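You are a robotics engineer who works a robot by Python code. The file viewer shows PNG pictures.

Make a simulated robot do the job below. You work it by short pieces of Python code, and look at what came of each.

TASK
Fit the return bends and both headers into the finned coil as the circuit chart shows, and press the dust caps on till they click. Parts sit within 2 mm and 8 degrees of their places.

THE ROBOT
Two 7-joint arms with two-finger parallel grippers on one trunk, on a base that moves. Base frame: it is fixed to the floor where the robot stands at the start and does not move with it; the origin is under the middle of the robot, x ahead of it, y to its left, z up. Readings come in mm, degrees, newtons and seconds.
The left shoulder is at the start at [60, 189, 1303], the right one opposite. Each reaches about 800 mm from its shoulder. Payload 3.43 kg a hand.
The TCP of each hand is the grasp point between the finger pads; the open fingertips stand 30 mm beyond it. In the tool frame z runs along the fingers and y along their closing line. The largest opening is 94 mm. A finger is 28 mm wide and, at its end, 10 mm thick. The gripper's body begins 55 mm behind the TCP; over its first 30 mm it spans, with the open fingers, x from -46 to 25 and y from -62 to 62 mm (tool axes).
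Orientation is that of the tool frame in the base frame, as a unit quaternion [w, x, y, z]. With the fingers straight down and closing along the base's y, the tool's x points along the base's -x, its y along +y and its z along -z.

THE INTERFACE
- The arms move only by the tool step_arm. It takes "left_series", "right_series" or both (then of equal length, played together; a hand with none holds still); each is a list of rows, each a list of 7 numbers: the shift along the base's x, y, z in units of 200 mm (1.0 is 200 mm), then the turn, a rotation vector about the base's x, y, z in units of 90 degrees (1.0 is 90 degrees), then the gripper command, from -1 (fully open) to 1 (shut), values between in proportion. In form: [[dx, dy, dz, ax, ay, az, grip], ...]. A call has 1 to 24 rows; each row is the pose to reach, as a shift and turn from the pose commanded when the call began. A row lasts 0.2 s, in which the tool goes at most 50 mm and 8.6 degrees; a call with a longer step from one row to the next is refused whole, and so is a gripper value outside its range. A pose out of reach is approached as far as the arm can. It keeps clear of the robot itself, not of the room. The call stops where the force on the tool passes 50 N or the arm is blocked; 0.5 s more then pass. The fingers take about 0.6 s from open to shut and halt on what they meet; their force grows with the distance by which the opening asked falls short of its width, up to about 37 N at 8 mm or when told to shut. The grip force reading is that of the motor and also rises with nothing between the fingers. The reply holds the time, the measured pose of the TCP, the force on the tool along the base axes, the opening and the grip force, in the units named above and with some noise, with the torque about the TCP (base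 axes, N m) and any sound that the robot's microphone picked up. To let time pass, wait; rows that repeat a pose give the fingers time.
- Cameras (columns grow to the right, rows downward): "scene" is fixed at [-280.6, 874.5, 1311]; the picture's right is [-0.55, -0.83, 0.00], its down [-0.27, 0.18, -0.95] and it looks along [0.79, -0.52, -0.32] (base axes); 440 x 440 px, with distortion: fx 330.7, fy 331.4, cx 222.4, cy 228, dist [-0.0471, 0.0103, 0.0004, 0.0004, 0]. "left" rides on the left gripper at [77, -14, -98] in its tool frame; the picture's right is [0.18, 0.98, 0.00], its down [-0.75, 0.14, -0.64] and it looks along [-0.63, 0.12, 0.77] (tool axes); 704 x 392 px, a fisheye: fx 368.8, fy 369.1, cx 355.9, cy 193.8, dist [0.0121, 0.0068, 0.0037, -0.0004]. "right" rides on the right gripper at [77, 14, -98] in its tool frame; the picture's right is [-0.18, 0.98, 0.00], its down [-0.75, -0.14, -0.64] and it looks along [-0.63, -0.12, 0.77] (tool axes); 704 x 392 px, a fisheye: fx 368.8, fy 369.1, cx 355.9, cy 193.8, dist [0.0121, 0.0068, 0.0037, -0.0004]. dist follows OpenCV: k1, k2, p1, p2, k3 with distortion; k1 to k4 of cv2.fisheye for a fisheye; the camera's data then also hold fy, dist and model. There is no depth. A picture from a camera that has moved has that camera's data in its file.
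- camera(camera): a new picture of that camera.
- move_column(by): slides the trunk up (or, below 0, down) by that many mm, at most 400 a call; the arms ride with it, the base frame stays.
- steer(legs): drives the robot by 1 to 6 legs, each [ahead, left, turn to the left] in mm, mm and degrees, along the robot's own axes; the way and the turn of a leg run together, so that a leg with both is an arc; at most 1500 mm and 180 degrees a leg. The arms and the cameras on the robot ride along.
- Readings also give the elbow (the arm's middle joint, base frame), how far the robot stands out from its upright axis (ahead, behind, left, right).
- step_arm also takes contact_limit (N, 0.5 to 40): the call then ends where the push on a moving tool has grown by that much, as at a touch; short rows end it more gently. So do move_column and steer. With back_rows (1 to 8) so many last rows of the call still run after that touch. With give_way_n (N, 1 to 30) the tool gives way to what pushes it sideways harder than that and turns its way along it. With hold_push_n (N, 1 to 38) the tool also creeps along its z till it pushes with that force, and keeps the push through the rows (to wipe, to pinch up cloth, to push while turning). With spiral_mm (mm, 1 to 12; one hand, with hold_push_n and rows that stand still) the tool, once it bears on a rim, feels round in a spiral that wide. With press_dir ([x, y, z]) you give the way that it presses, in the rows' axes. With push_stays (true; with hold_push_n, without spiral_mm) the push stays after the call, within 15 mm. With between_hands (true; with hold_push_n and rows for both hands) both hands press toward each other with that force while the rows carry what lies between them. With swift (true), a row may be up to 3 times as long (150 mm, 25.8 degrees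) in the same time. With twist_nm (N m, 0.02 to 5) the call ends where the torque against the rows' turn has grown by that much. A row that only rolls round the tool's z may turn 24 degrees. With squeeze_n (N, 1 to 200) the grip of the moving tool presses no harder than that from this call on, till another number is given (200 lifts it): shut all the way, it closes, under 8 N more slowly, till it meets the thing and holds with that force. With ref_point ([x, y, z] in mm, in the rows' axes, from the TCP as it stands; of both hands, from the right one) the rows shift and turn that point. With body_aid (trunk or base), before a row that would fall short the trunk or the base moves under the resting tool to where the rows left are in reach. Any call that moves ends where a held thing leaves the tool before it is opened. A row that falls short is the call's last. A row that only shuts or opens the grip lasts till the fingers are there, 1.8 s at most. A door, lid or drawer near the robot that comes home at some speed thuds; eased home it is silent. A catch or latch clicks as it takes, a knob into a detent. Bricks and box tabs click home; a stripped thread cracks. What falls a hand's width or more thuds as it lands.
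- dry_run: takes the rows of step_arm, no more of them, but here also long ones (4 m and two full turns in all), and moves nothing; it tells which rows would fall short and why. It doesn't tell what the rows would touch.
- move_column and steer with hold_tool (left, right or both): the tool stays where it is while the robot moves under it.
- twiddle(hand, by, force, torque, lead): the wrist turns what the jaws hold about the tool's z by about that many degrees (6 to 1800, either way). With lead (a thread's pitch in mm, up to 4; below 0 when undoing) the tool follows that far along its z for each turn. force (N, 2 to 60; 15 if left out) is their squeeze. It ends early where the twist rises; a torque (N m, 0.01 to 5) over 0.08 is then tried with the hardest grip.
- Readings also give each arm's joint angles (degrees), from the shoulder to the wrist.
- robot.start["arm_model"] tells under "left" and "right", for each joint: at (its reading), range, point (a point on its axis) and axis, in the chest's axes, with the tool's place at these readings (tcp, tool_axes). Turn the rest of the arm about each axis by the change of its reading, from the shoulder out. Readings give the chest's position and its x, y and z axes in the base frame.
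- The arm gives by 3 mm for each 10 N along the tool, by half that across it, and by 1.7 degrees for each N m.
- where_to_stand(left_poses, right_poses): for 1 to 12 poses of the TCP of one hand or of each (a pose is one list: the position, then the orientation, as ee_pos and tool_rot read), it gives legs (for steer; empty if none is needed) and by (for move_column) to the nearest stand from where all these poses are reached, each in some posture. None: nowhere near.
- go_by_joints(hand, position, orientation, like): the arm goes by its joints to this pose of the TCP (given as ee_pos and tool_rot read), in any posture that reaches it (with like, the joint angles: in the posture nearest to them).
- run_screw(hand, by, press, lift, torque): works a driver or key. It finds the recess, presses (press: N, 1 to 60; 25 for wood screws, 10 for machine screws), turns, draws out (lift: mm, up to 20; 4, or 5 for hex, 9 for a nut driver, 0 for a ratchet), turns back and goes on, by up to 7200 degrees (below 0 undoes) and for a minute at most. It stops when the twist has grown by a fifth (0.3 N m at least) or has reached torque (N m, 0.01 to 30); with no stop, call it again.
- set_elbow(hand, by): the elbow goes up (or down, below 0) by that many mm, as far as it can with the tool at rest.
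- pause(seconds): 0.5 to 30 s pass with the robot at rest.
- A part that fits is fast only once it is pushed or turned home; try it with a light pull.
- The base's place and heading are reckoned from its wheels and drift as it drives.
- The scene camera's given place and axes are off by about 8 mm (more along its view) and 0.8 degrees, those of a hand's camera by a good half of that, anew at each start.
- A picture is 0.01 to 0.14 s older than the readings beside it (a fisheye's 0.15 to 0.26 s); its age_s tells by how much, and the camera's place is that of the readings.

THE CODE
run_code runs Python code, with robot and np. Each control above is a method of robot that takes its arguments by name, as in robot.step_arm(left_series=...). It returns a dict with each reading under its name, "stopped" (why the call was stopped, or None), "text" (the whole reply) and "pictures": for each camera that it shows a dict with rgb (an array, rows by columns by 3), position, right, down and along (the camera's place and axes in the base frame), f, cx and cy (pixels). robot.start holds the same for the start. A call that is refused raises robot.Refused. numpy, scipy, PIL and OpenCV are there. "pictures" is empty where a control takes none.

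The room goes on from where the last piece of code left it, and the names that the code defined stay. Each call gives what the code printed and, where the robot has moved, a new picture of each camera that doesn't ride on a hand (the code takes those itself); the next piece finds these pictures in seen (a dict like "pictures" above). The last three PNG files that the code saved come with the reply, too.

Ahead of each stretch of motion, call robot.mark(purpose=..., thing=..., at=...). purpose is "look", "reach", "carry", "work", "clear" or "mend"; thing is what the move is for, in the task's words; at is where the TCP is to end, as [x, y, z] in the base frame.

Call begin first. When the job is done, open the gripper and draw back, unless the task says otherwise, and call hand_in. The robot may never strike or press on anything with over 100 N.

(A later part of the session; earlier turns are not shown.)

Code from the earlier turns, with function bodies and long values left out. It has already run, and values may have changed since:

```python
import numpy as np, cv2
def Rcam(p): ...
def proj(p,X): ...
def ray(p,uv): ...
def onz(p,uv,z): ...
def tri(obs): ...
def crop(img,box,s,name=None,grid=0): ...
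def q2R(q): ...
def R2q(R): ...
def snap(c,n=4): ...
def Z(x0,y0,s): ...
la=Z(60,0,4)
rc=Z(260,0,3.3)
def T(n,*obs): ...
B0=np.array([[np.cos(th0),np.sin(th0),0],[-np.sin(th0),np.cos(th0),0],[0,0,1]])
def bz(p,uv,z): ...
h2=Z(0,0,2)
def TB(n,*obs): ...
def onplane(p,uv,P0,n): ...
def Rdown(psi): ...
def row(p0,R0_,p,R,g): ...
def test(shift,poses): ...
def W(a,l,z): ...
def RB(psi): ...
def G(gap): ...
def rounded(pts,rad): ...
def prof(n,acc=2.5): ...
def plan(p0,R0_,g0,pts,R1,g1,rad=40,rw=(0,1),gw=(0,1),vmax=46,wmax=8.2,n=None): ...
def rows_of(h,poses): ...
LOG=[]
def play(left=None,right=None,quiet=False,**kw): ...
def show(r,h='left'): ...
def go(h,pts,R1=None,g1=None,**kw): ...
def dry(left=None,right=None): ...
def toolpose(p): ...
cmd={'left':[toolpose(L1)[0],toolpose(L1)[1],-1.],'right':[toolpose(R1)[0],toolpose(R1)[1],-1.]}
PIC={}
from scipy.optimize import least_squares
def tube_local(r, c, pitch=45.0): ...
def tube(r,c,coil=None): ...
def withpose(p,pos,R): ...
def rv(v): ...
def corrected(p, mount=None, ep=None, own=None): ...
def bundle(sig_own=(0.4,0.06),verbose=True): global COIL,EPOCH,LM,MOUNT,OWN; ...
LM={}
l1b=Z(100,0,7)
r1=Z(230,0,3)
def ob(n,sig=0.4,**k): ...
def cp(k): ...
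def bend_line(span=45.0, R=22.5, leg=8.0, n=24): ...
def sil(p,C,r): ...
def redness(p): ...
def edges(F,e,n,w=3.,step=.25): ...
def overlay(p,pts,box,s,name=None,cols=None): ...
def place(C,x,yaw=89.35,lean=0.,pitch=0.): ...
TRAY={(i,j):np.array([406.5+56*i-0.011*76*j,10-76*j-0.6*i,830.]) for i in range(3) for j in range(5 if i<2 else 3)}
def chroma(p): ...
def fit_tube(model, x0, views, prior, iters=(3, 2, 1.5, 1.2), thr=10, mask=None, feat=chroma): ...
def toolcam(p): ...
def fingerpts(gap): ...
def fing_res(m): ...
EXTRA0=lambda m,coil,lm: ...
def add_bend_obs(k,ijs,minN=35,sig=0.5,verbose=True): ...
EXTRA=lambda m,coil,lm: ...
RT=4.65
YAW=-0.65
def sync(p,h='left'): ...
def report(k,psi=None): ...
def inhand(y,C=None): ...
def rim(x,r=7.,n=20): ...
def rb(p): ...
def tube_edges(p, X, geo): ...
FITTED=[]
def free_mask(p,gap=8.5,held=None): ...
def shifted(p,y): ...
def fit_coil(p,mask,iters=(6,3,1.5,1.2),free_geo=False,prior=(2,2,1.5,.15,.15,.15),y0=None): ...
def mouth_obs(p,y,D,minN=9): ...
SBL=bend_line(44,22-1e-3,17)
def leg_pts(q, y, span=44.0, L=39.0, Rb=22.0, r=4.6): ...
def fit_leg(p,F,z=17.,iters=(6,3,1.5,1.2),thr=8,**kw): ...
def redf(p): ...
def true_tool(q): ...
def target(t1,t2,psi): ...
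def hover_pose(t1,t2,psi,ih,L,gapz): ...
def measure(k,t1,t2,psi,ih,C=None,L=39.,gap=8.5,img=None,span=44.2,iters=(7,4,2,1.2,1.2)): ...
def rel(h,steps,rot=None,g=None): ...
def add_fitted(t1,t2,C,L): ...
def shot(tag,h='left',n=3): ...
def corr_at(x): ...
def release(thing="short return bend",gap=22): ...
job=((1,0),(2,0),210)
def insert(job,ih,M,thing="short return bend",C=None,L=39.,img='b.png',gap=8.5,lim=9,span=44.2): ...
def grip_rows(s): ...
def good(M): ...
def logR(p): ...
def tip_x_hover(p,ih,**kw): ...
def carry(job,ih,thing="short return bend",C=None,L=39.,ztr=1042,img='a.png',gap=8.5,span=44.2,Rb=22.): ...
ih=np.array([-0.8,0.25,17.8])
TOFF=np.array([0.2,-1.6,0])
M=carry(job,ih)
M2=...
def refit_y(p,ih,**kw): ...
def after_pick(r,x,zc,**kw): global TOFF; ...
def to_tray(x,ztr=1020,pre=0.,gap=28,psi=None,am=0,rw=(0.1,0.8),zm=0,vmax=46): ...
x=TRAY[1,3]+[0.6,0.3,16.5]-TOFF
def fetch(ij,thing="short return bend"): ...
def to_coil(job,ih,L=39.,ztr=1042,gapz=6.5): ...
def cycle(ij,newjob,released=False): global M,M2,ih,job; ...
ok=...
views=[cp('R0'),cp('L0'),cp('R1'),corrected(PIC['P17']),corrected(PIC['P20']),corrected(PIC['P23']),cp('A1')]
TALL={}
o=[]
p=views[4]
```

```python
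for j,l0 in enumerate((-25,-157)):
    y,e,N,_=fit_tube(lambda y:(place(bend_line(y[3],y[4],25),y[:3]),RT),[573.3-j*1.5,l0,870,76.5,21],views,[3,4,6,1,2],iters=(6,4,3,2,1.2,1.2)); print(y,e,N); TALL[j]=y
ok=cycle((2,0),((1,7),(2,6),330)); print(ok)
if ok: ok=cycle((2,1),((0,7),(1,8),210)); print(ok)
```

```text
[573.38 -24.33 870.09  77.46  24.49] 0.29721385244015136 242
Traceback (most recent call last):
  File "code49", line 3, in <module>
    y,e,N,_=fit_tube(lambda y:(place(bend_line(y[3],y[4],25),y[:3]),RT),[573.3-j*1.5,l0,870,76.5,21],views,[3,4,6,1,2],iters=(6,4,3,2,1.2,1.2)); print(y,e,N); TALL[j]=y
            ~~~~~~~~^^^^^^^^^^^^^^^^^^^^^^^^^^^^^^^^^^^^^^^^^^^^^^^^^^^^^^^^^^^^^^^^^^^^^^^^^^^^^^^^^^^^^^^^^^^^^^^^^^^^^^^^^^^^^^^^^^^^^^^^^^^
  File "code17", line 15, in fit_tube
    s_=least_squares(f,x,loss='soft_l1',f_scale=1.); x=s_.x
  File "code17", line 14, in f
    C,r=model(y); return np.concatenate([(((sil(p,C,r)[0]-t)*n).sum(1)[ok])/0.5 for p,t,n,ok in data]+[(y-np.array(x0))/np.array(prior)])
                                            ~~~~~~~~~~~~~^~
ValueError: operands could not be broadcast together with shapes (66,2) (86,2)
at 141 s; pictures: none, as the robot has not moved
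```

```python
for j,l0 in enumerate((-25,-157)):
    y,e,N,_=fit_tube(lambda y:(place(bend_line(y[3],float(np.clip(y[4],10,33)),25),y[:3]),RT),[573.3-j*1.5,l0,870,76.5,23],views,[3,4,6,.5,1],iters=(6,4,3,2,1.2,1.2)); print(y,e,N); TALL[j]=y
ok=cycle((2,0),((1,7),(2,6),330)); print(ok)
if ok: ok=cycle((2,1),((0,7),(1,8),210)); print(ok)
```

```text
[573.38 -24.33 870.08  77.45  24.39] 0.30022261232069586 243
[ 571.81 -152.6   869.03   76.61   22.42] 0.29615208099132445 261
P29 in hand [ 1.21 -0.31 17.2 ] rms 0.37 10 14 gap 8.8 off cmd [-0.88  0.49  0.7 ]
   F [ 0.47 -1.42  2.4 ] 17 rows [-2.9, 34.5, 74.2, 74.9, 1.8, -3.7, 109.2]
   y in hand -0.27 x pick 1.21 x hover 0.96 9
H30 fit [-0.73  0.68 -0.03 -0.05  0.11 -0.01] rms 0.29 N 327 tubes 27 | tips to mouths [ 0.54 -0.71 -6.03] turn [-0.1  -0.26 -0.18]
I31 fit [-1.4   0.02 -0.61  0.11 -0.    0.09] rms 0.28 N 298 tubes 25 | tips to mouths [ 0.22 -0.02  8.53] turn [ 0.05 -0.25 -0.13]
   F [-1.65 -1.14  0.5 ] T [-0.06  0.09 -0.08] stopped in row 8 (left hand): th DEPTH 8.5 []
True
P32 in hand [ 0.31 -0.07 16.94] rms 0.31 15 12 gap 8.5 off cmd [-1.96 -0.97  0.48]
   F [-0.41 -0.6   1.2 ] 17 rows [-17.4, 62.0, 28.4, 100.1, 1.2, -10.6, 124.4]
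   y in hand -0.09 x pick 0.31 x hover -0.31 11
H33 fit [-0.44  0.78  0.28 -0.04  0.08  0.02] rms 0.28 N 236 tubes 22 | tips to mouths [-0.99  0.77 -6.07] turn [ 0.27 -0.03  0.02]
I34 fit [-0.11  0.63  0.12  0.07  0.05 -0.03] rms 0.29 N 220 tubes 19 | tips to mouths [0.21 0.36 8.46] turn [-0.04  0.21  0.11]
   F [0.22 1.93 4.3 ] T [ 0.06 -0.01 -0.01] stopped in row 7 (left hand): th DEPTH 8.5 []
True
at 162 s; pictures: scene, c.png, a.png, b.png
```

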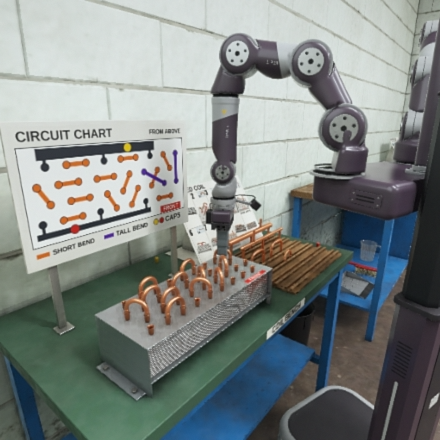

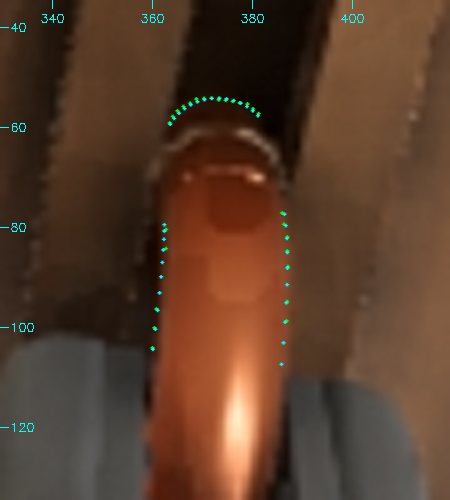

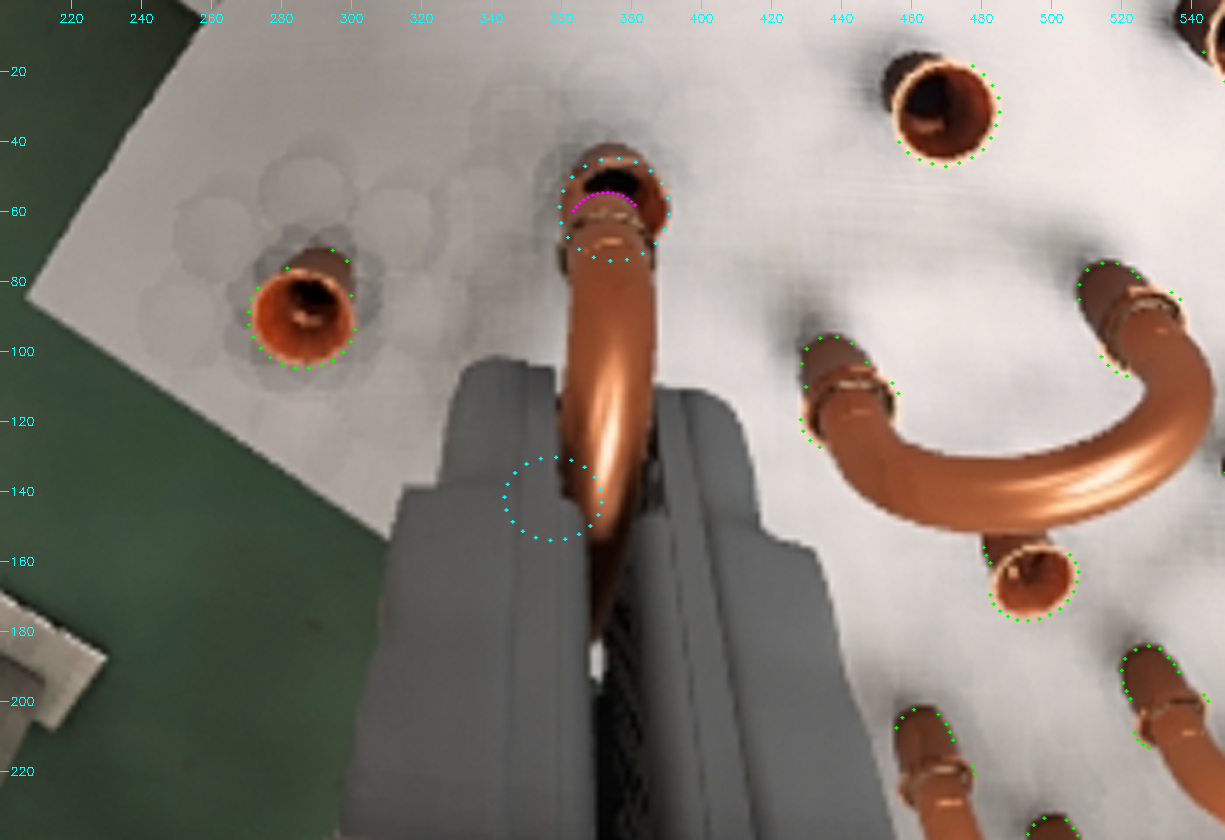

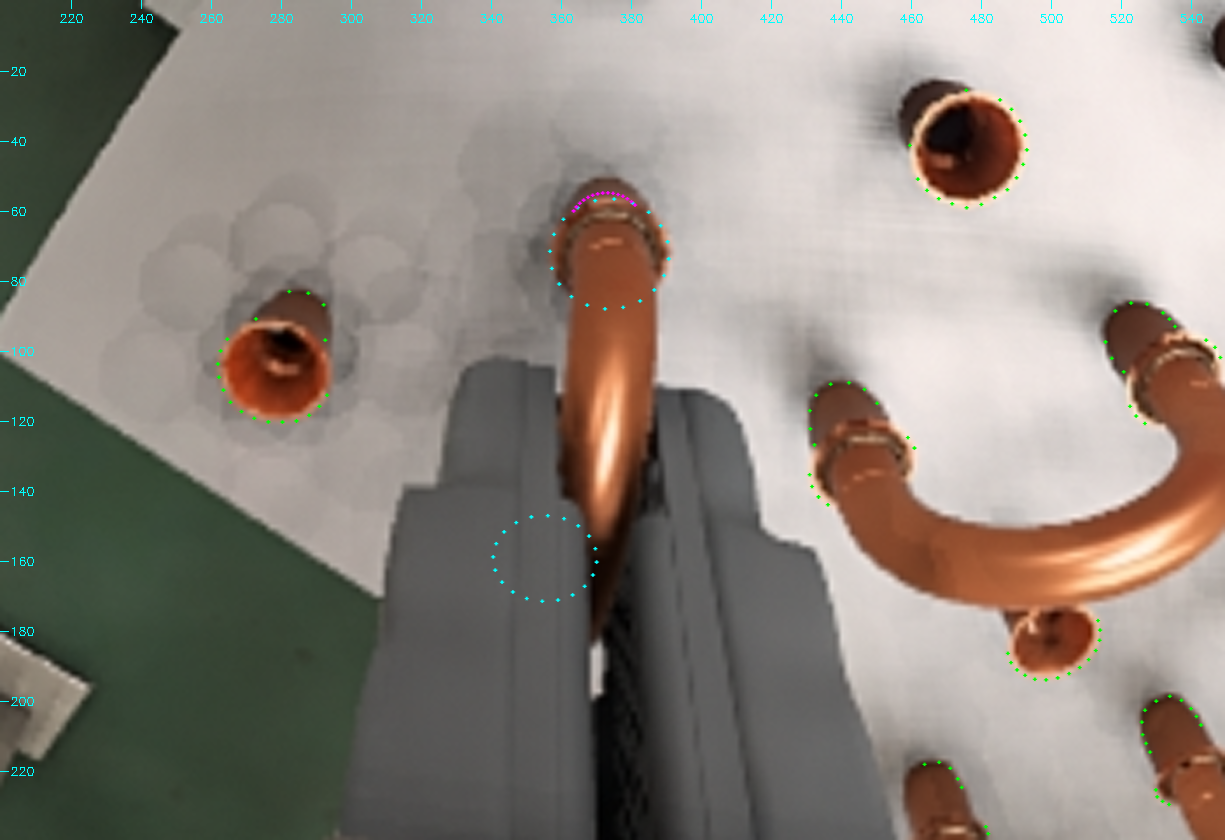

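```python
ok=cycle((2,2),((3,7),(3,8),270)); print(ok)
def coilview(k,gap=8.5,held=True,**kw):
    p=corrected(PIC[k]); m=free_mask(p,gap=gap,held=(inhand([0,0,17],SBL),7) if held is True else held); y,e,N,D,_=fit_coil(p,m,iters=(7,4,2,1.2,1.2),**kw); q=shifted(p,y)
    sv=FITTED[:]; FITTED.clear(); q['mask']=free_mask(p,gap=gap,held=(inhand([0,0,17],SBL),7) if held is True else held); FITTED.extend(sv); q['k']=k; q['fit']=(y,e,N,D)
    return q
CV={k:coilview(k) for k in ['I13','H15','I16','H21','I22','H24','I25','H27','I28','H30','I31','H33','I34',M['k'],M2['k']]}
def inmask(p,e,C):
    ii=np.clip(e.round().astype(int),0,[703,391]); return p['mask'][ii[:,1],ii[:,0]]>0
order={'I13':4,'H15':5,'I16':5,'H21':7,'I22':7,'H24':8,'I25':8,'H27':9,'I28':9,'H30':10,'I31':10,'H33':11,'I34':11,M['k']:12,M2['k']:12}
SB2=bend_line(44.2,22.1-1e-3,4)
for i,(C,_,(t1,t2)) in enumerate(FITTED):
    m,az=target(t1,t2,270); vs=[q for k,q in CV.items() if order[k]>i]
    y,e,N,_=fit_tube(lambda y:(place(SB2+[0,0,31],m+y[:3],yaw=az,lean=y[3],pitch=y[4]),RT),[0,0,0,0,0],vs,[.5,.5,3,3,3],iters=(3,2,1.2),mask=inmask,thr=15)
    print(t1,t2,y,round(e,2),N)
```

```text
P35 in hand [ 1.17  0.46 19.12] rms 0.35 12 16 gap 8.6 off cmd [-1.19 -0.22  3.75]
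   F [-0.35  0.22 -0.8 ] 17 rows [-28.0, 61.7, 25.6, 92.9, 45.8, -0.2, 90.4]
   y in hand 0.50 x pick 1.17 x hover 0.8 10
H36 fit [-1.16  0.6  -0.4   0.02  0.08  0.09] rms 0.26 N 138 tubes 11 | tips to mouths [ 0.3   0.62 -6.17] turn [ 0.03 -0.09  0.05]
I37 fit [-0.91 -0.62 -0.15 -0.01  0.18  0.07] rms 0.28 N 130 tubes 12 | tips to mouths [-0.33  0.42  8.17] turn [-0.17  0.1   0.03]
   F [-0.19  0.06  2.4 ] T [ 0.06 -0.02 -0.01] stopped in row 7 (left hand): th DEPTH 8.2 []
True
(1, 1) (1, 2) [ 0.01  0.87 -0.18  0.32  3.66] 0.22 289
(0, 1) (0, 2) [-0.25  0.26 -0.2   0.08  2.62] 0.21 299
(1, 0) (2, 0) [ 0.65  0.04  0.1  -0.2   3.22] 0.22 529
(2, 1) (2, 2) [ 0.02  0.05 -0.19  0.51  2.17] 0.23 389
(3, 1) (3, 2) [ 0.17  0.03 -0.04  0.49  0.84] 0.23 277
(1, 3) (1, 4) [ 0.06  0.75 -0.18  0.1   6.65] 0.26 294
(0, 4) (0, 5) [ 0.02  0.41 -0.29  0.16  1.39] 0.22 264
(2, 3) (3, 4) [-0.34 -0.54  0.03 -0.18 -3.94] 0.27 284
(1, 5) (2, 4) [-0.35  0.01  0.12  0.54  1.54] 0.26 263
(2, 5) (3, 5) [-0.06  0.19  0.09  0.05  2.7 ] 0.22 176
(1, 7) (2, 6) [ 0.04  0.13 -0.56 -0.89  0.16] 0.26 236
(0, 7) (1, 8) [-0.02 -0.65 -2.5   1.07 -2.35] 0.28 73
at 173 s; pictures: scene, c.png, a.png, b.png
```

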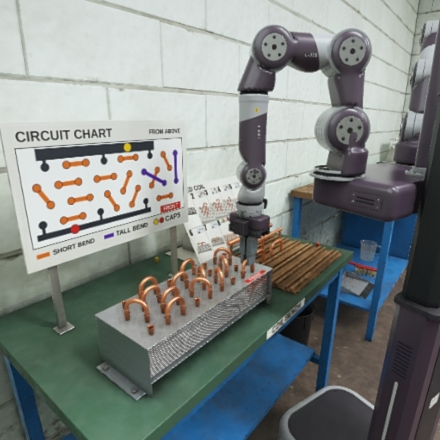

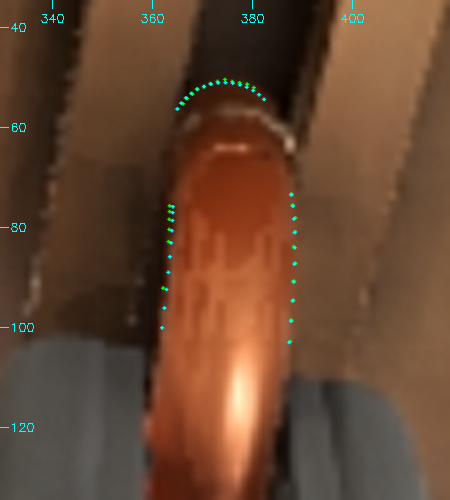

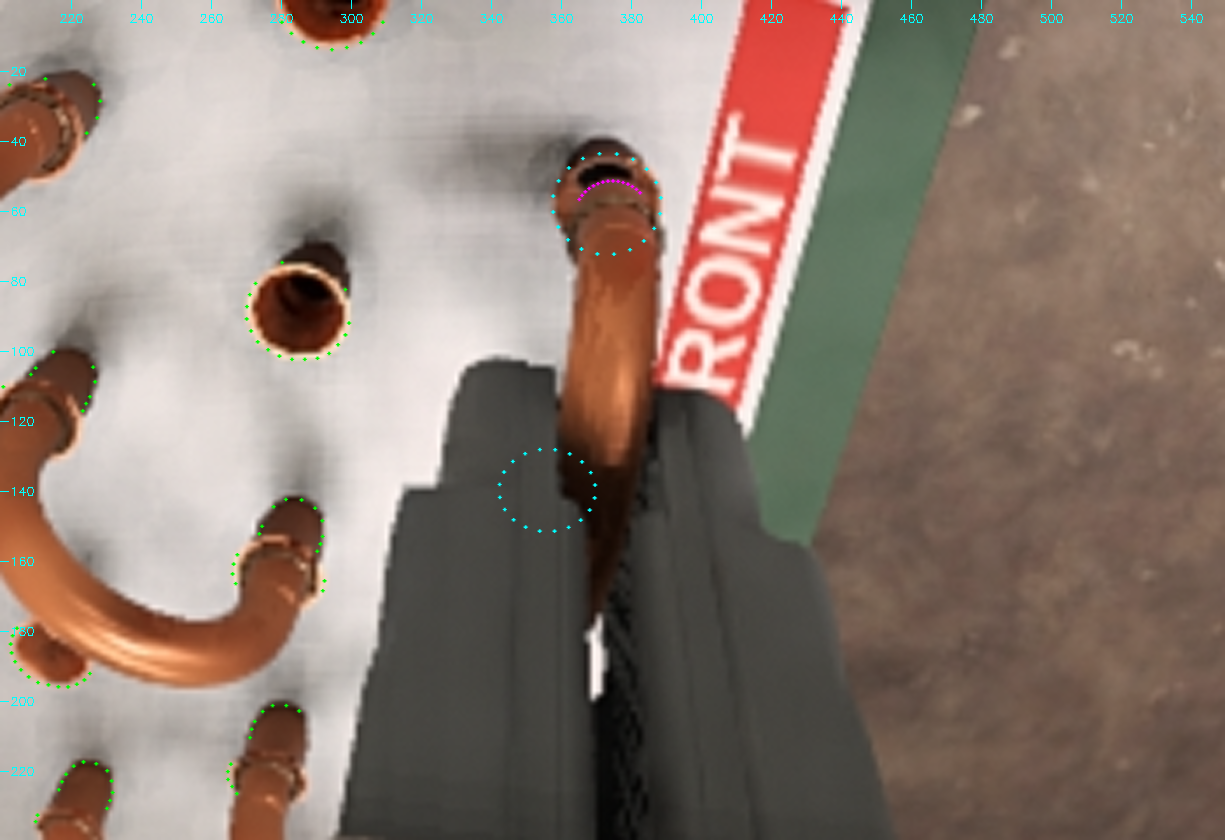

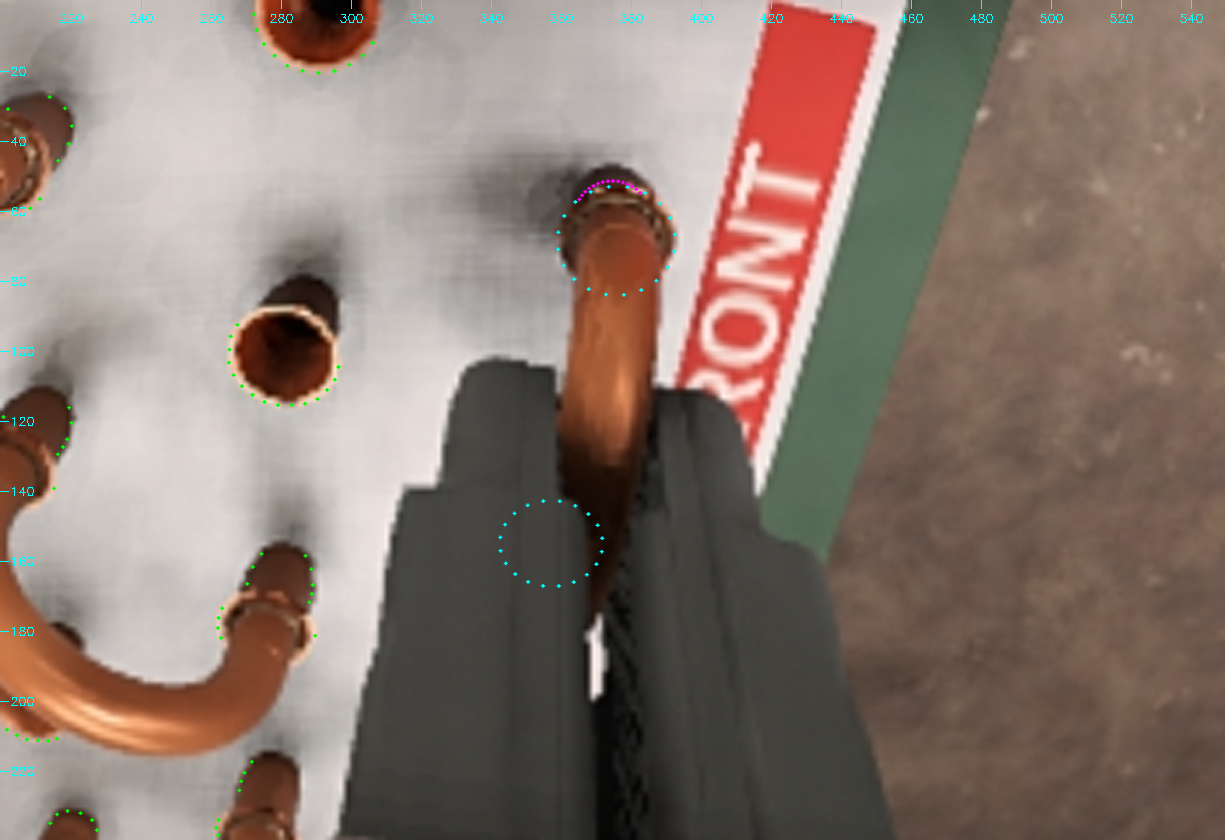

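```python
views=[cp('R0'),cp('L0'),cp('R1')]+[corrected(PIC[k]) for k in ('P17','P20','P23','P29','P32','P35')]+[cp('A1')]
TBm=bend_line(76.55,22.1,25)
for j in (0,1):
    y,e,N,_=fit_tube(lambda y:(place(TBm,y[:3]),RT),TALL[j][:3],views,[3,4,6],iters=(4,3,2,1.2,1.2)); print(y,e,N); TALL[j]=y
TBL=bend_line(76.55,22.1,40); TK=dict(span=76.55,L=62.,Rb=22.1)
add_fitted(*job[:2],SBL,39); release()
def fetch_tall(j,ztr):
    thing="tall return bend"; x=np.r_[TALL[j][:2],869.6]+[0.3,-4,18.3]-TOFF
    for am,rw in [(40,(0.1,.7)),(65,(.1,.6)),(20,(.1,.55))]:
        s=grip_rows(to_tray(x,gap=27,am=am,rw=rw,ztr=ztr)); d=dry(s)
        if 'every row' in d: break
    else: print(d); return None
    robot.mark(purpose="reach",thing=thing,at=list(W(*x)))
    r=play(s)
    k=shot('P'); p=PIC[k]; t=B0@toolpose(p)[0]; d=t-B0@cmd['left'][0]; z=t[2]-869.6-0.3*d[2]; cmd['left'][0]=cmd['left'][0]+[0,0,0.6*d[2]]
    y,e,n1,n2,tt=fit_leg2(p,redf(p),[-4,0.25],z=z,thr=3,**TK); ih=np.array([y[0]-0.1,y[1],z]); print(k,ih,e,n1,n2,d)
    pp=dict(p); pp['rgb']=255*(p['rgb']/255)**0.7
    overlay(pp,[tt,leg_pts(toolcam(p),ih,**TK)[0]],(330,0,440,150),7,'c.png')
    return ih
def fit_leg2(p,F,y0,z=17.,iters=(6,3,1.5,1.2),thr=8,**kw):
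    q=toolcam(p); y=np.array(y0,float)
    for w in iters:
        e,n=leg_pts(q,[*y,z],**kw); off,gm,ok=edges(F,e,n,w); ok&=gm>thr; t=e+n*off[:,None]
        s=least_squares(lambda v:np.r_[((leg_pts(q,[*v,z],**kw)[0]-t)*n).sum(1)[ok]/.5,(v-y0)/[4,1]],y,loss='soft_l1'); y=s.x
    return y,np.sqrt(np.mean(s.fun[:-2]**2))*.5,ok[:15].sum(),ok[15:].sum(),t[ok]
ih=fetch_tall(0,1020)
```

```text
[573.09 -24.8  870.19] 0.34227995045110876 258
[ 572.74 -151.82  868.18] 0.2917307720979838 287
left t 178.2 pos [572.62 -29.21 890.6 ] F [0.22 0.66 0.2 ] T [-0.01 -0.07 -0.01] gap 8.3 37.4 | stop: None ["left joints allow a turn about the tool's z of: [360.0, -220.0]"]
P38 [-4.79 -0.26 19.65] 0.29401990403890826 12 24 [-0.16 -0.39  1.92]
at 178 s; pictures: scene, c.png
```

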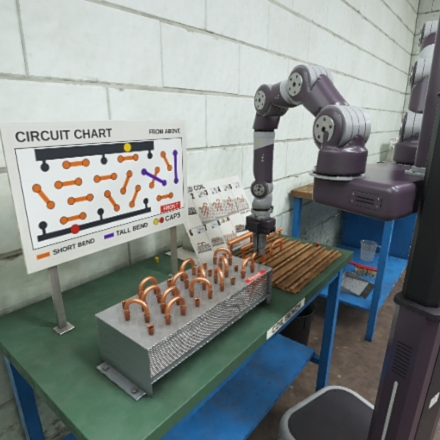

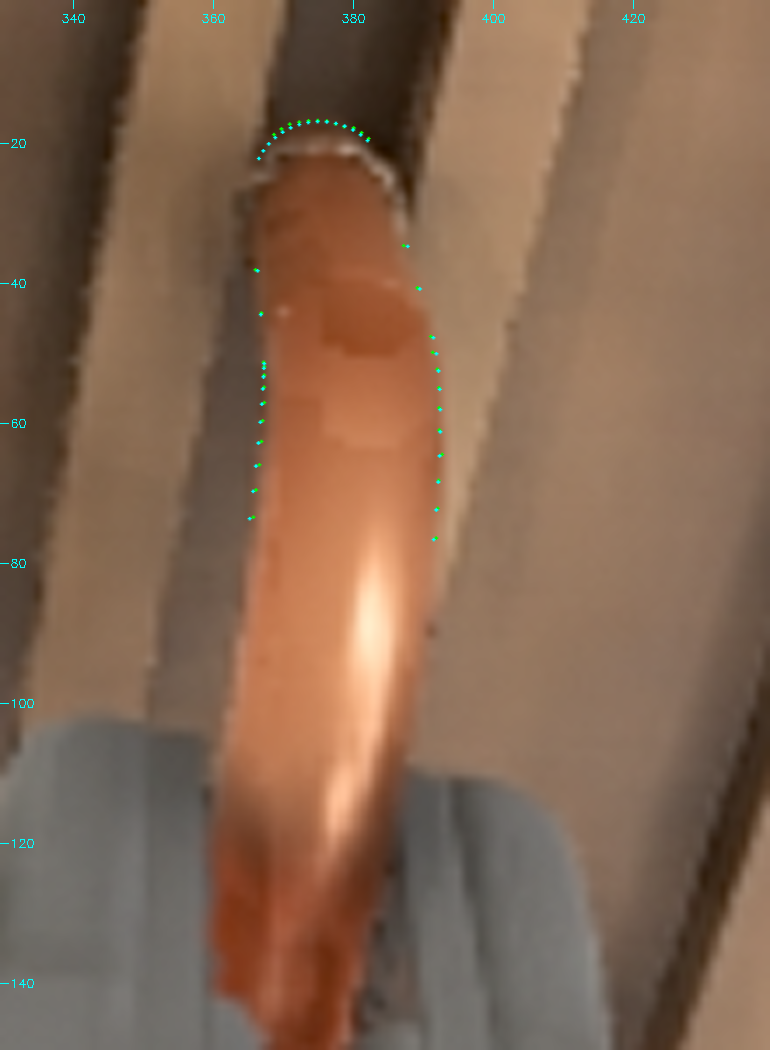

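```python
job=((1,6),(2,7),240)
M=carry(job,ih,thing="tall return bend",C=TBL,L=62.,ztr=1070,span=76.55,Rb=22.1)
p=PIC[M['k']]; overlay(p,[leg_pts(toolcam(p),ih,**TK)[0],proj(M['q'],rim(tube(2,7)))],(345,0,410,90),12,'b.png');
```

```text
y in hand -0.28 x pick -4.79 x hover -5.6 10
H39 fit [-0.72 -0.34  0.21 -0.13  0.05 -0.1 ] rms 0.27 N 90 tubes 9 | tips to mouths [-0.65  0.69 -6.94] turn [0.02 0.   0.01]
at 182 s; pictures: scene, a.png, b.png
```

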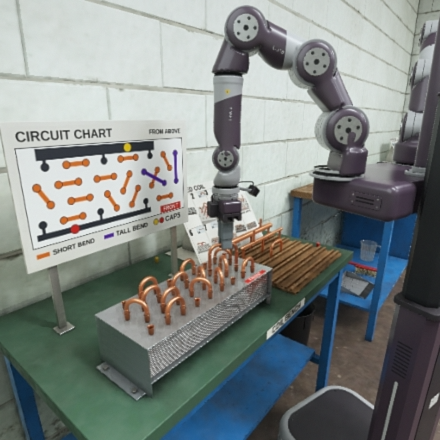

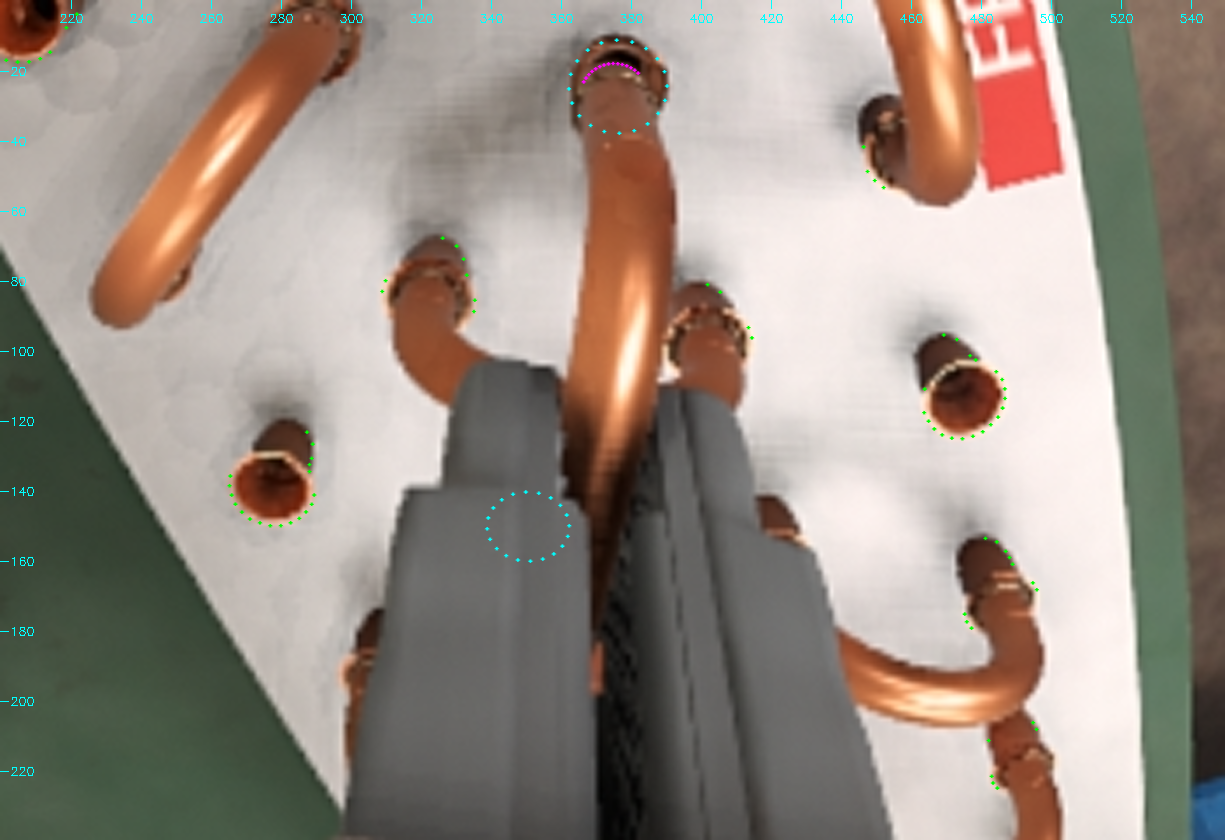

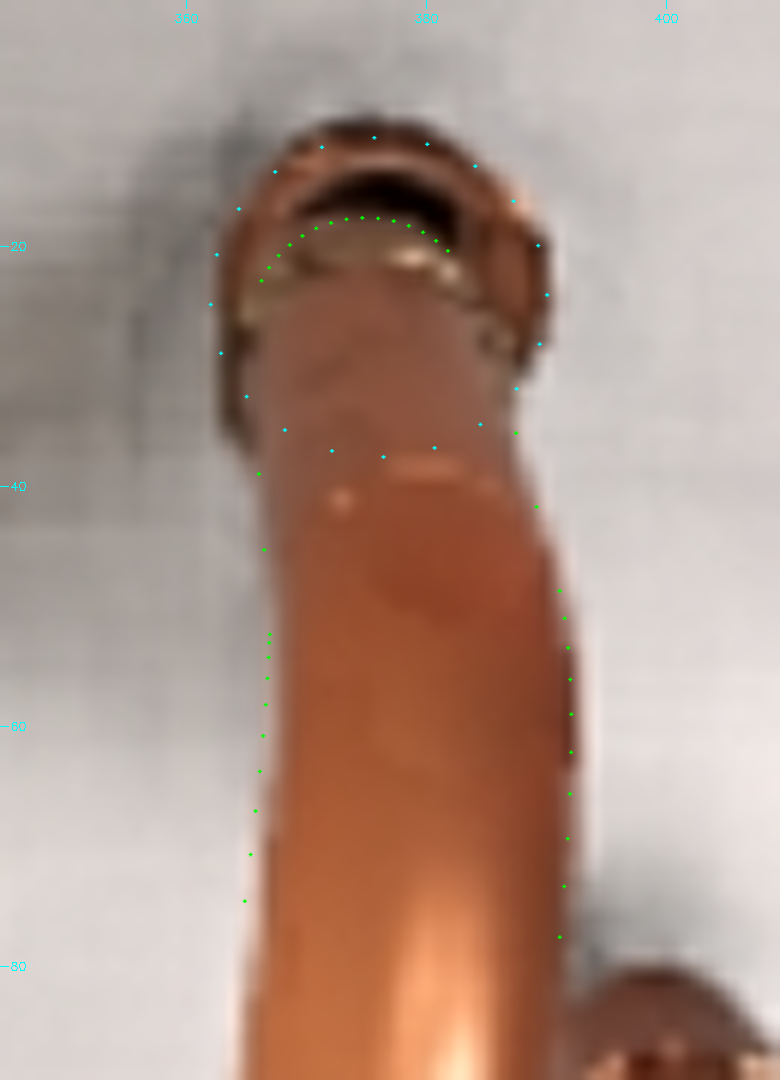

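```python
ih[:2]=[-5.05,-0.45]; k=M['k']; M=measure(k,*job,ih,C=TBL,L=62.,span=76.55); M['k']=k
M2=insert(job,ih,M,thing="tall return bend",C=TBL,L=62.,span=76.55)
```

```text
H39 fit [-0.72 -0.34  0.21 -0.13  0.05 -0.1 ] rms 0.27 N 90 tubes 9 | tips to mouths [-0.72  0.9  -6.94] turn [0.02 0.   0.01]
I40 fit [-1.03  0.1  -0.94  0.    0.05 -0.01] rms 0.24 N 90 tubes 8 | tips to mouths [0.22 0.11 7.4 ] turn [ 0.02 -0.17  0.01]
   F [-0.22  0.28  0.4 ] T [-0.11  0.06 -0.04] stopped in row 7 (left hand): th DEPTH 7.4 []
at 183 s; pictures: scene, b.png
```

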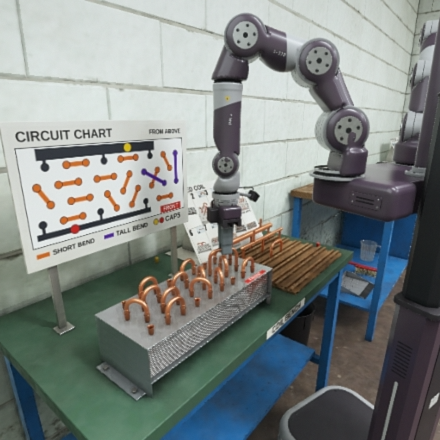

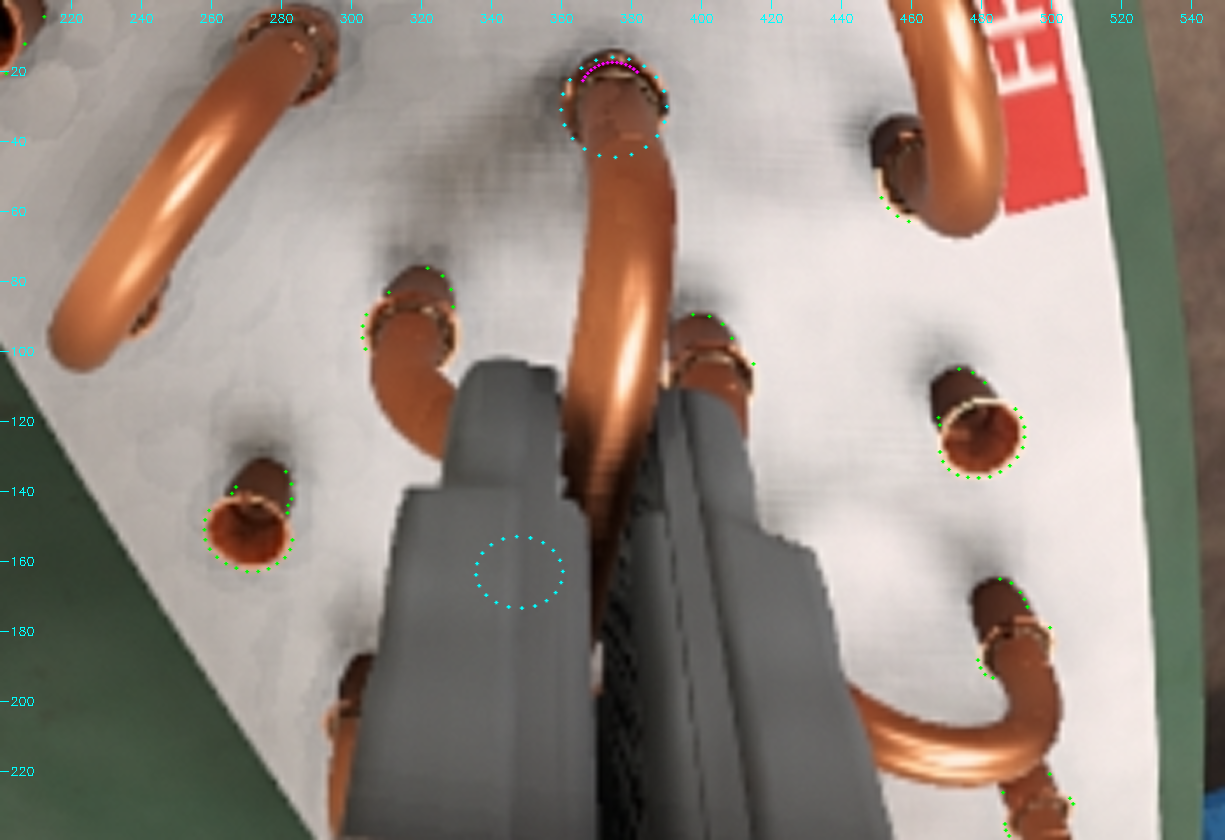

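```python
add_fitted(*job[:2],TBL,62); release("tall return bend")
TALL[1]=np.array([572.0,-152.3,869.6])
ih=fetch_tall(1,1042)
job=((0,8),(2,8),180); M=None
if ih is not None and abs(ih[0]+4)<3 and abs(ih[1])<2:
    M=carry(job,ih,thing="tall return bend",C=TBL,L=62.,ztr=1070,span=76.55,Rb=22.1)
    p=PIC[M['k']]; overlay(p,[leg_pts(toolcam(p),ih,**TK)[0],proj(M['q'],rim(tube(2,8)))],(345,0,410,90),12,'b.png');
```

```text
left t 188.8 pos [ 571.59 -156.45  889.3 ] F [-0.51 -0.57  2.9 ] T [-0.03  0.01  0.03] gap 8.4 37.5 | stop: None ["left joints allow a turn about the tool's z of: [300.0, -40.0]"]
P41 [-6.35  0.37 18.72] 0.2617785923365186 15 24 [-2.84 -1.96  0.6 ]
   y in hand 0.36 x pick -6.35 x hover None 2
H42 fit [-0.23 -0.16  2.29  0.05 -0.07  0.19] rms 0.28 N 272 tubes 22 | tips to mouths [-0.58  1.97 -9.1 ] turn [ 0.18 -0.08 -0.2 ]
at 193 s; pictures: scene, c.png, a.png, b.png
```

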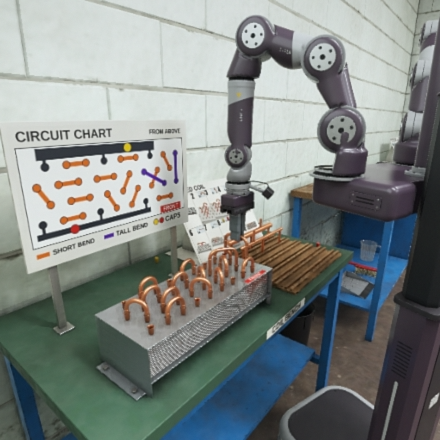

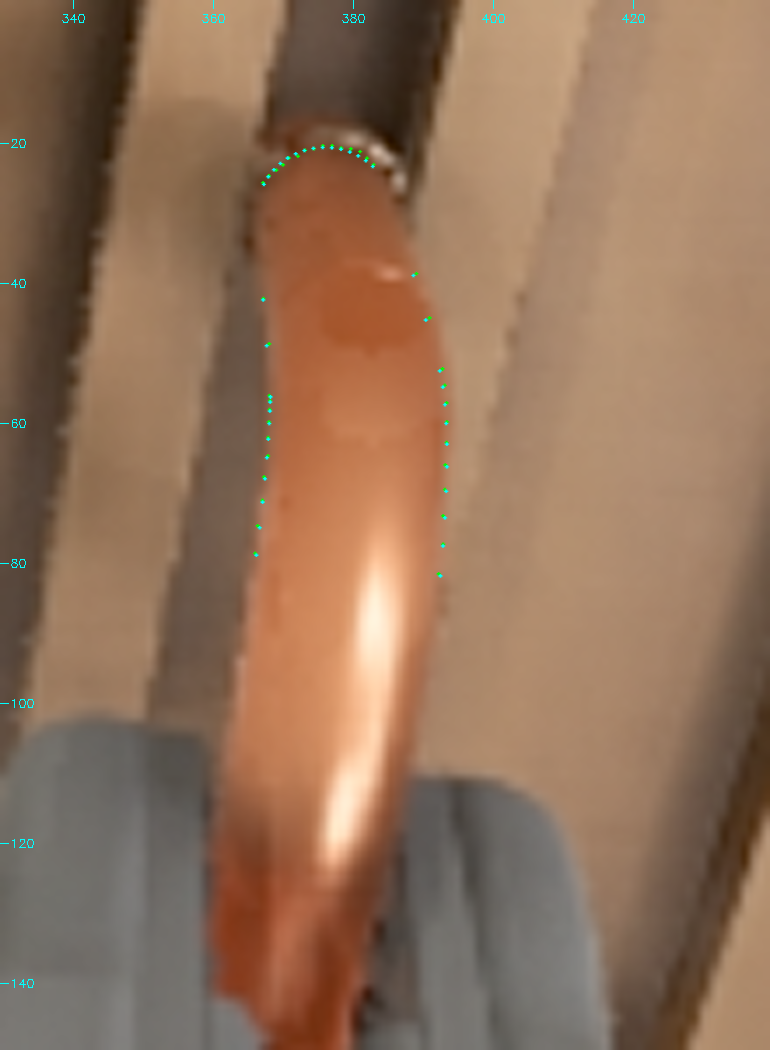

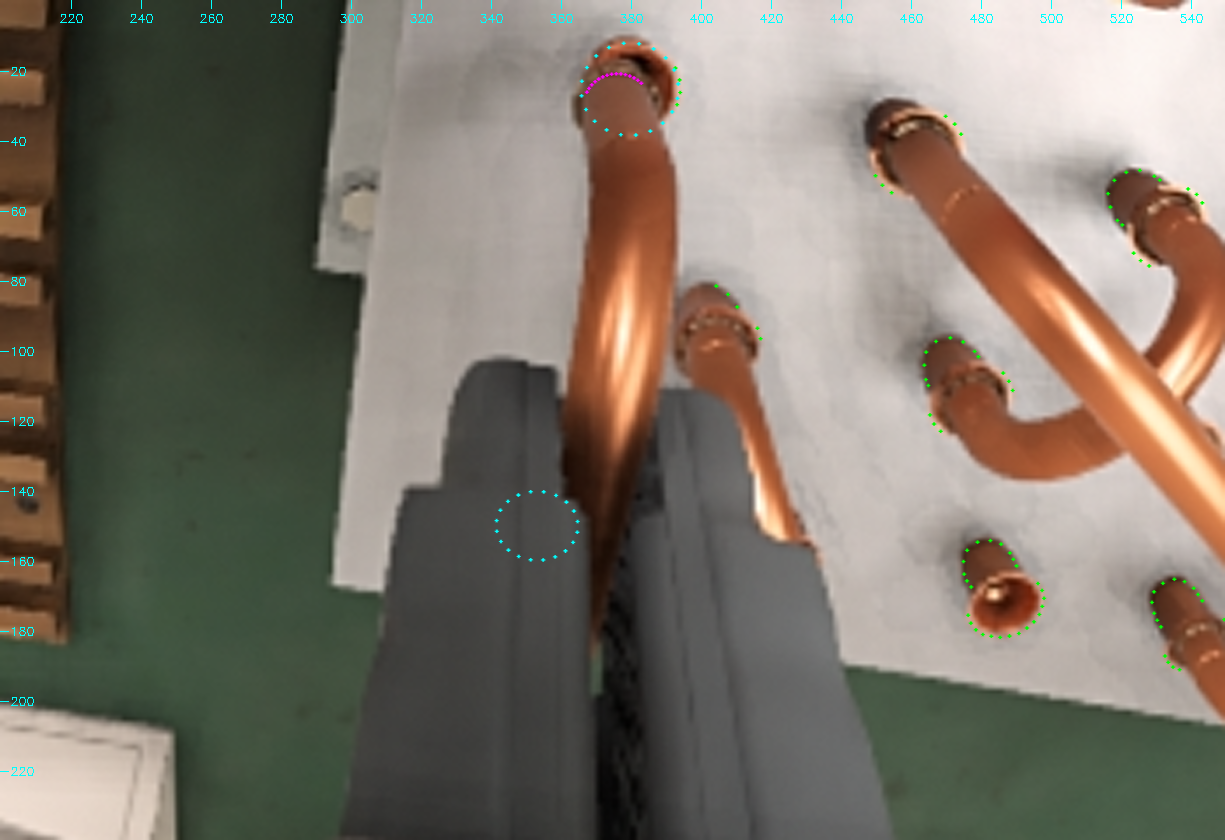

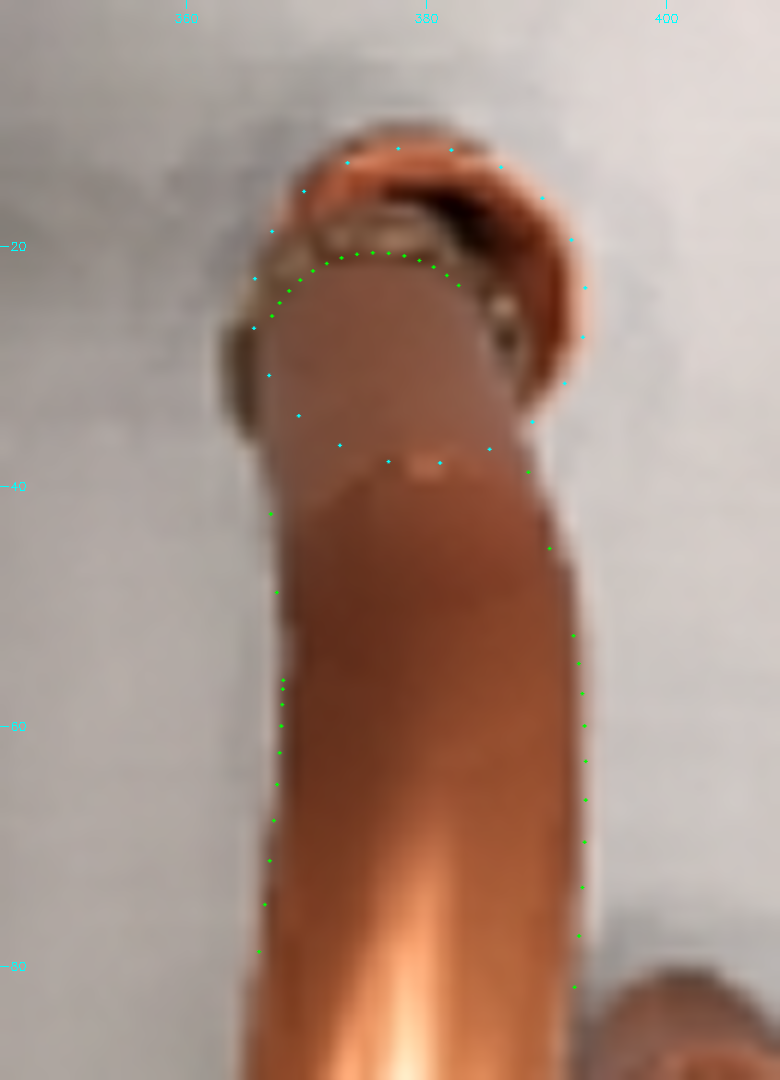

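```python
ih[:2]=[-4.35,-0.25]; print(tip_x_hover(PIC[M['k']],ih,**TK))
k=M['k']; M=measure(k,*job,ih,C=TBL,L=62.,span=76.55); M['k']=k
M2=insert(job,ih,M,thing="tall return bend",C=TBL,L=62.,span=76.55)
```

```text
(np.float64(-4.275032212315162), np.int64(5))
H42 fit [-0.31 -0.06  2.2   0.05 -0.09  0.18] rms 0.28 N 270 tubes 21 | tips to mouths [ 1.43  2.47 -9.04] turn [ 0.19 -0.06 -0.19]
I43 fit [-1.47 -0.69 -0.53 -0.08  0.1  -0.05] rms 0.31 N 215 tubes 18 | tips to mouths [0.51 0.28 7.81] turn [ 0.23 -0.15  0.1 ]
   F [-0.47  1.74  1.6 ] T [ 0.09 -0.09  0.04] stopped in row 6 (left hand): th DEPTH 7.8 []
at 194 s; pictures: scene, b.png
```

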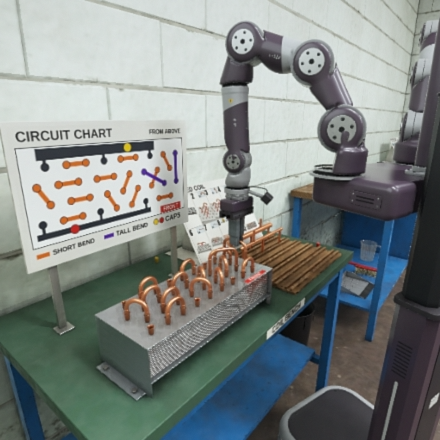

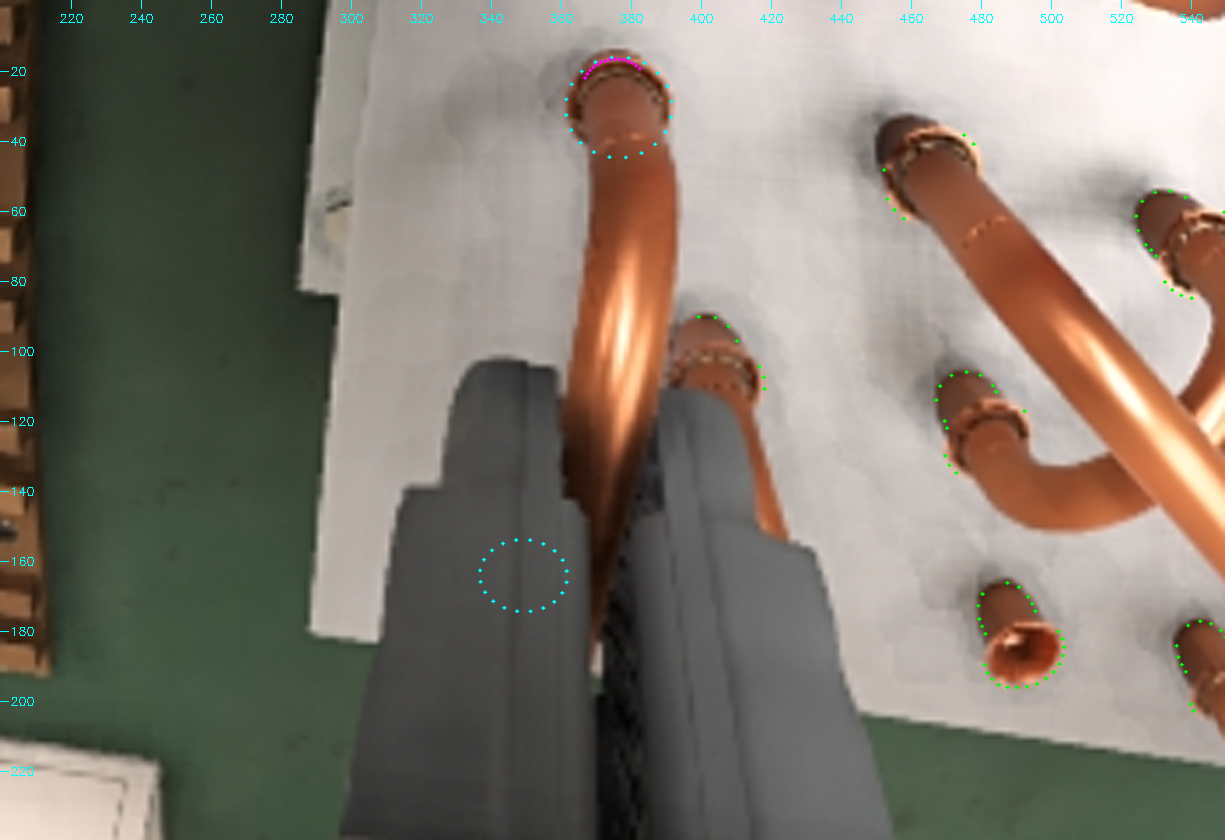

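```python
add_fitted(*job[:2],TBL,62)
def seg(a,b,n): return np.linspace(np.array(a,float),np.array(b,float),n)
def header_parts(y,side):
    # y: a,l,z of the bar's middle, bar radius, lean, stub offset, yaw, leg pitch
    R=rv([0,0,90+y[6]])@rv([y[4],0,0]); c=np.array(y[:3]); P=[(seg([-138,0,0],[138,0,0],40),y[3])]
    for i in (-1,0,1): P.append((seg([i*y[7],0,-y[3]-6],[i*y[7],0,-48],8),RT))
    P.append((seg([y[5],0,y[3]+6],[y[5],0,y[3]+28],7),RT))
    return [(C@R.T+c,r) for C,r in P]
def sil_multi(p,parts):
    o=[sil(p,C,r) for C,r in parts]; return [np.concatenate([x[i] for x in o]) for i in range(3)]
def fit_multi(model,x0,views,prior,iters=(4,3,2,1.2,1.2),thr=10,feat=chroma):
    x=np.array(x0,float); Fs=[feat(p) for p in views]
    for w in iters:
        data=[]
        for p,F in zip(views,Fs):
            e,n,s=sil_multi(p,model(x)); off,gm,ok=edges(F,e,n,w); ok&=(gm>thr)&(s>0.35)
            if 'mask' in p: ok&=inmask(p,e,None)
            data.append((p,e+n*off[:,None],n,ok))
        f=lambda y:np.concatenate([(((sil_multi(p,model(y))[0]-t)*n).sum(1)[ok])/0.5 for p,t,n,ok in data]+[(y-np.array(x0))/np.array(prior)])
        s_=least_squares(f,x,loss='soft_l1'); x=s_.x
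    N=sum(d[3].sum() for d in data); return x,np.sqrt(np.mean(s_.fun[:N]**2))*.5,N,data
views=[cp('R0'),cp('L0'),cp('R1'),cp('L1')]
print(LM['stubThin'],LM['stubThick'])
for nm,o in dict(thinL=[('L0',la(1022,580)),('R1',r1(1112,174)),('L1',h2(1407-738,783-772))],thinR=[('R1',r1(408,466)),('L1',l1b(75,425)),('R0',rc(417,843))],thickL=[('L0',la(1045,722)),('R1',r1(1135,300))],thickR=[('R1',r1(475,570)),('L1',l1b(165,695))]).items(): print(nm,tri([(cp(k),u) for k,u in o]))
HD={}
for nm,x0 in dict(thin=[627,-143,872,6.5,0,66,-0.65,132.6],thick=[681,-144,874,11,0,-66,-0.65,132.6]).items():
    y,e,N,d=fit_multi(lambda y:header_parts(y,0),x0,views,[3,4,6,2,2,3,.5,.5],iters=(5,4,3,2,1.2,1.2)); print(nm,y,e,N); HD[nm]=y
overlay(views[2],[sil_multi(views[2],header_parts(y,0))[0] for y in HD.values()],(340,20,630,220),4.8,'a.png')
p=corrected(PIC['P41']); overlay(p,[sil_multi(p,header_parts(y,0))[0] for y in HD.values()],(0,0,400,300),3.4,'b.png')
p=corrected(PIC['P38']); overlay(p,[sil_multi(p,header_parts(y,0))[0] for y in HD.values()],(0,0,400,300),3.4,'c.png');
```

```text
[627.49 -78.19 918.19] [ 680.54 -210.31  923.79]
thinL (array([628.46,   2.59, 875.4 ]), [array([-0.6,  0.2]), array([-0.3,  0.3]), array([ 1.1, -0.4])])
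thinR (array([ 623.63, -291.49,  876.05]), [array([-0.5, -0.3]), array([ 0.7, -0.4]), array([-0.1,  0.8])])
thickL (array([680.44,   0.91, 882.91]), [array([0. , 0.1]), array([-0. , -0.1])])
thickR (array([ 676.25, -288.93,  886.27]), [array([-0.2,  0.9]), array([ 0.4, -0.7])])
thin [ 626.66 -144.34  873.48    6.43   -0.08   66.04   -0.77  131.74] 0.228108764275802 345
thick [ 681.8  -145.16  879.12   10.9     0.48  -65.23   -0.71  131.6 ] 0.2184352741273579 279
at 194 s; pictures: a.png, b.png, c.png
```

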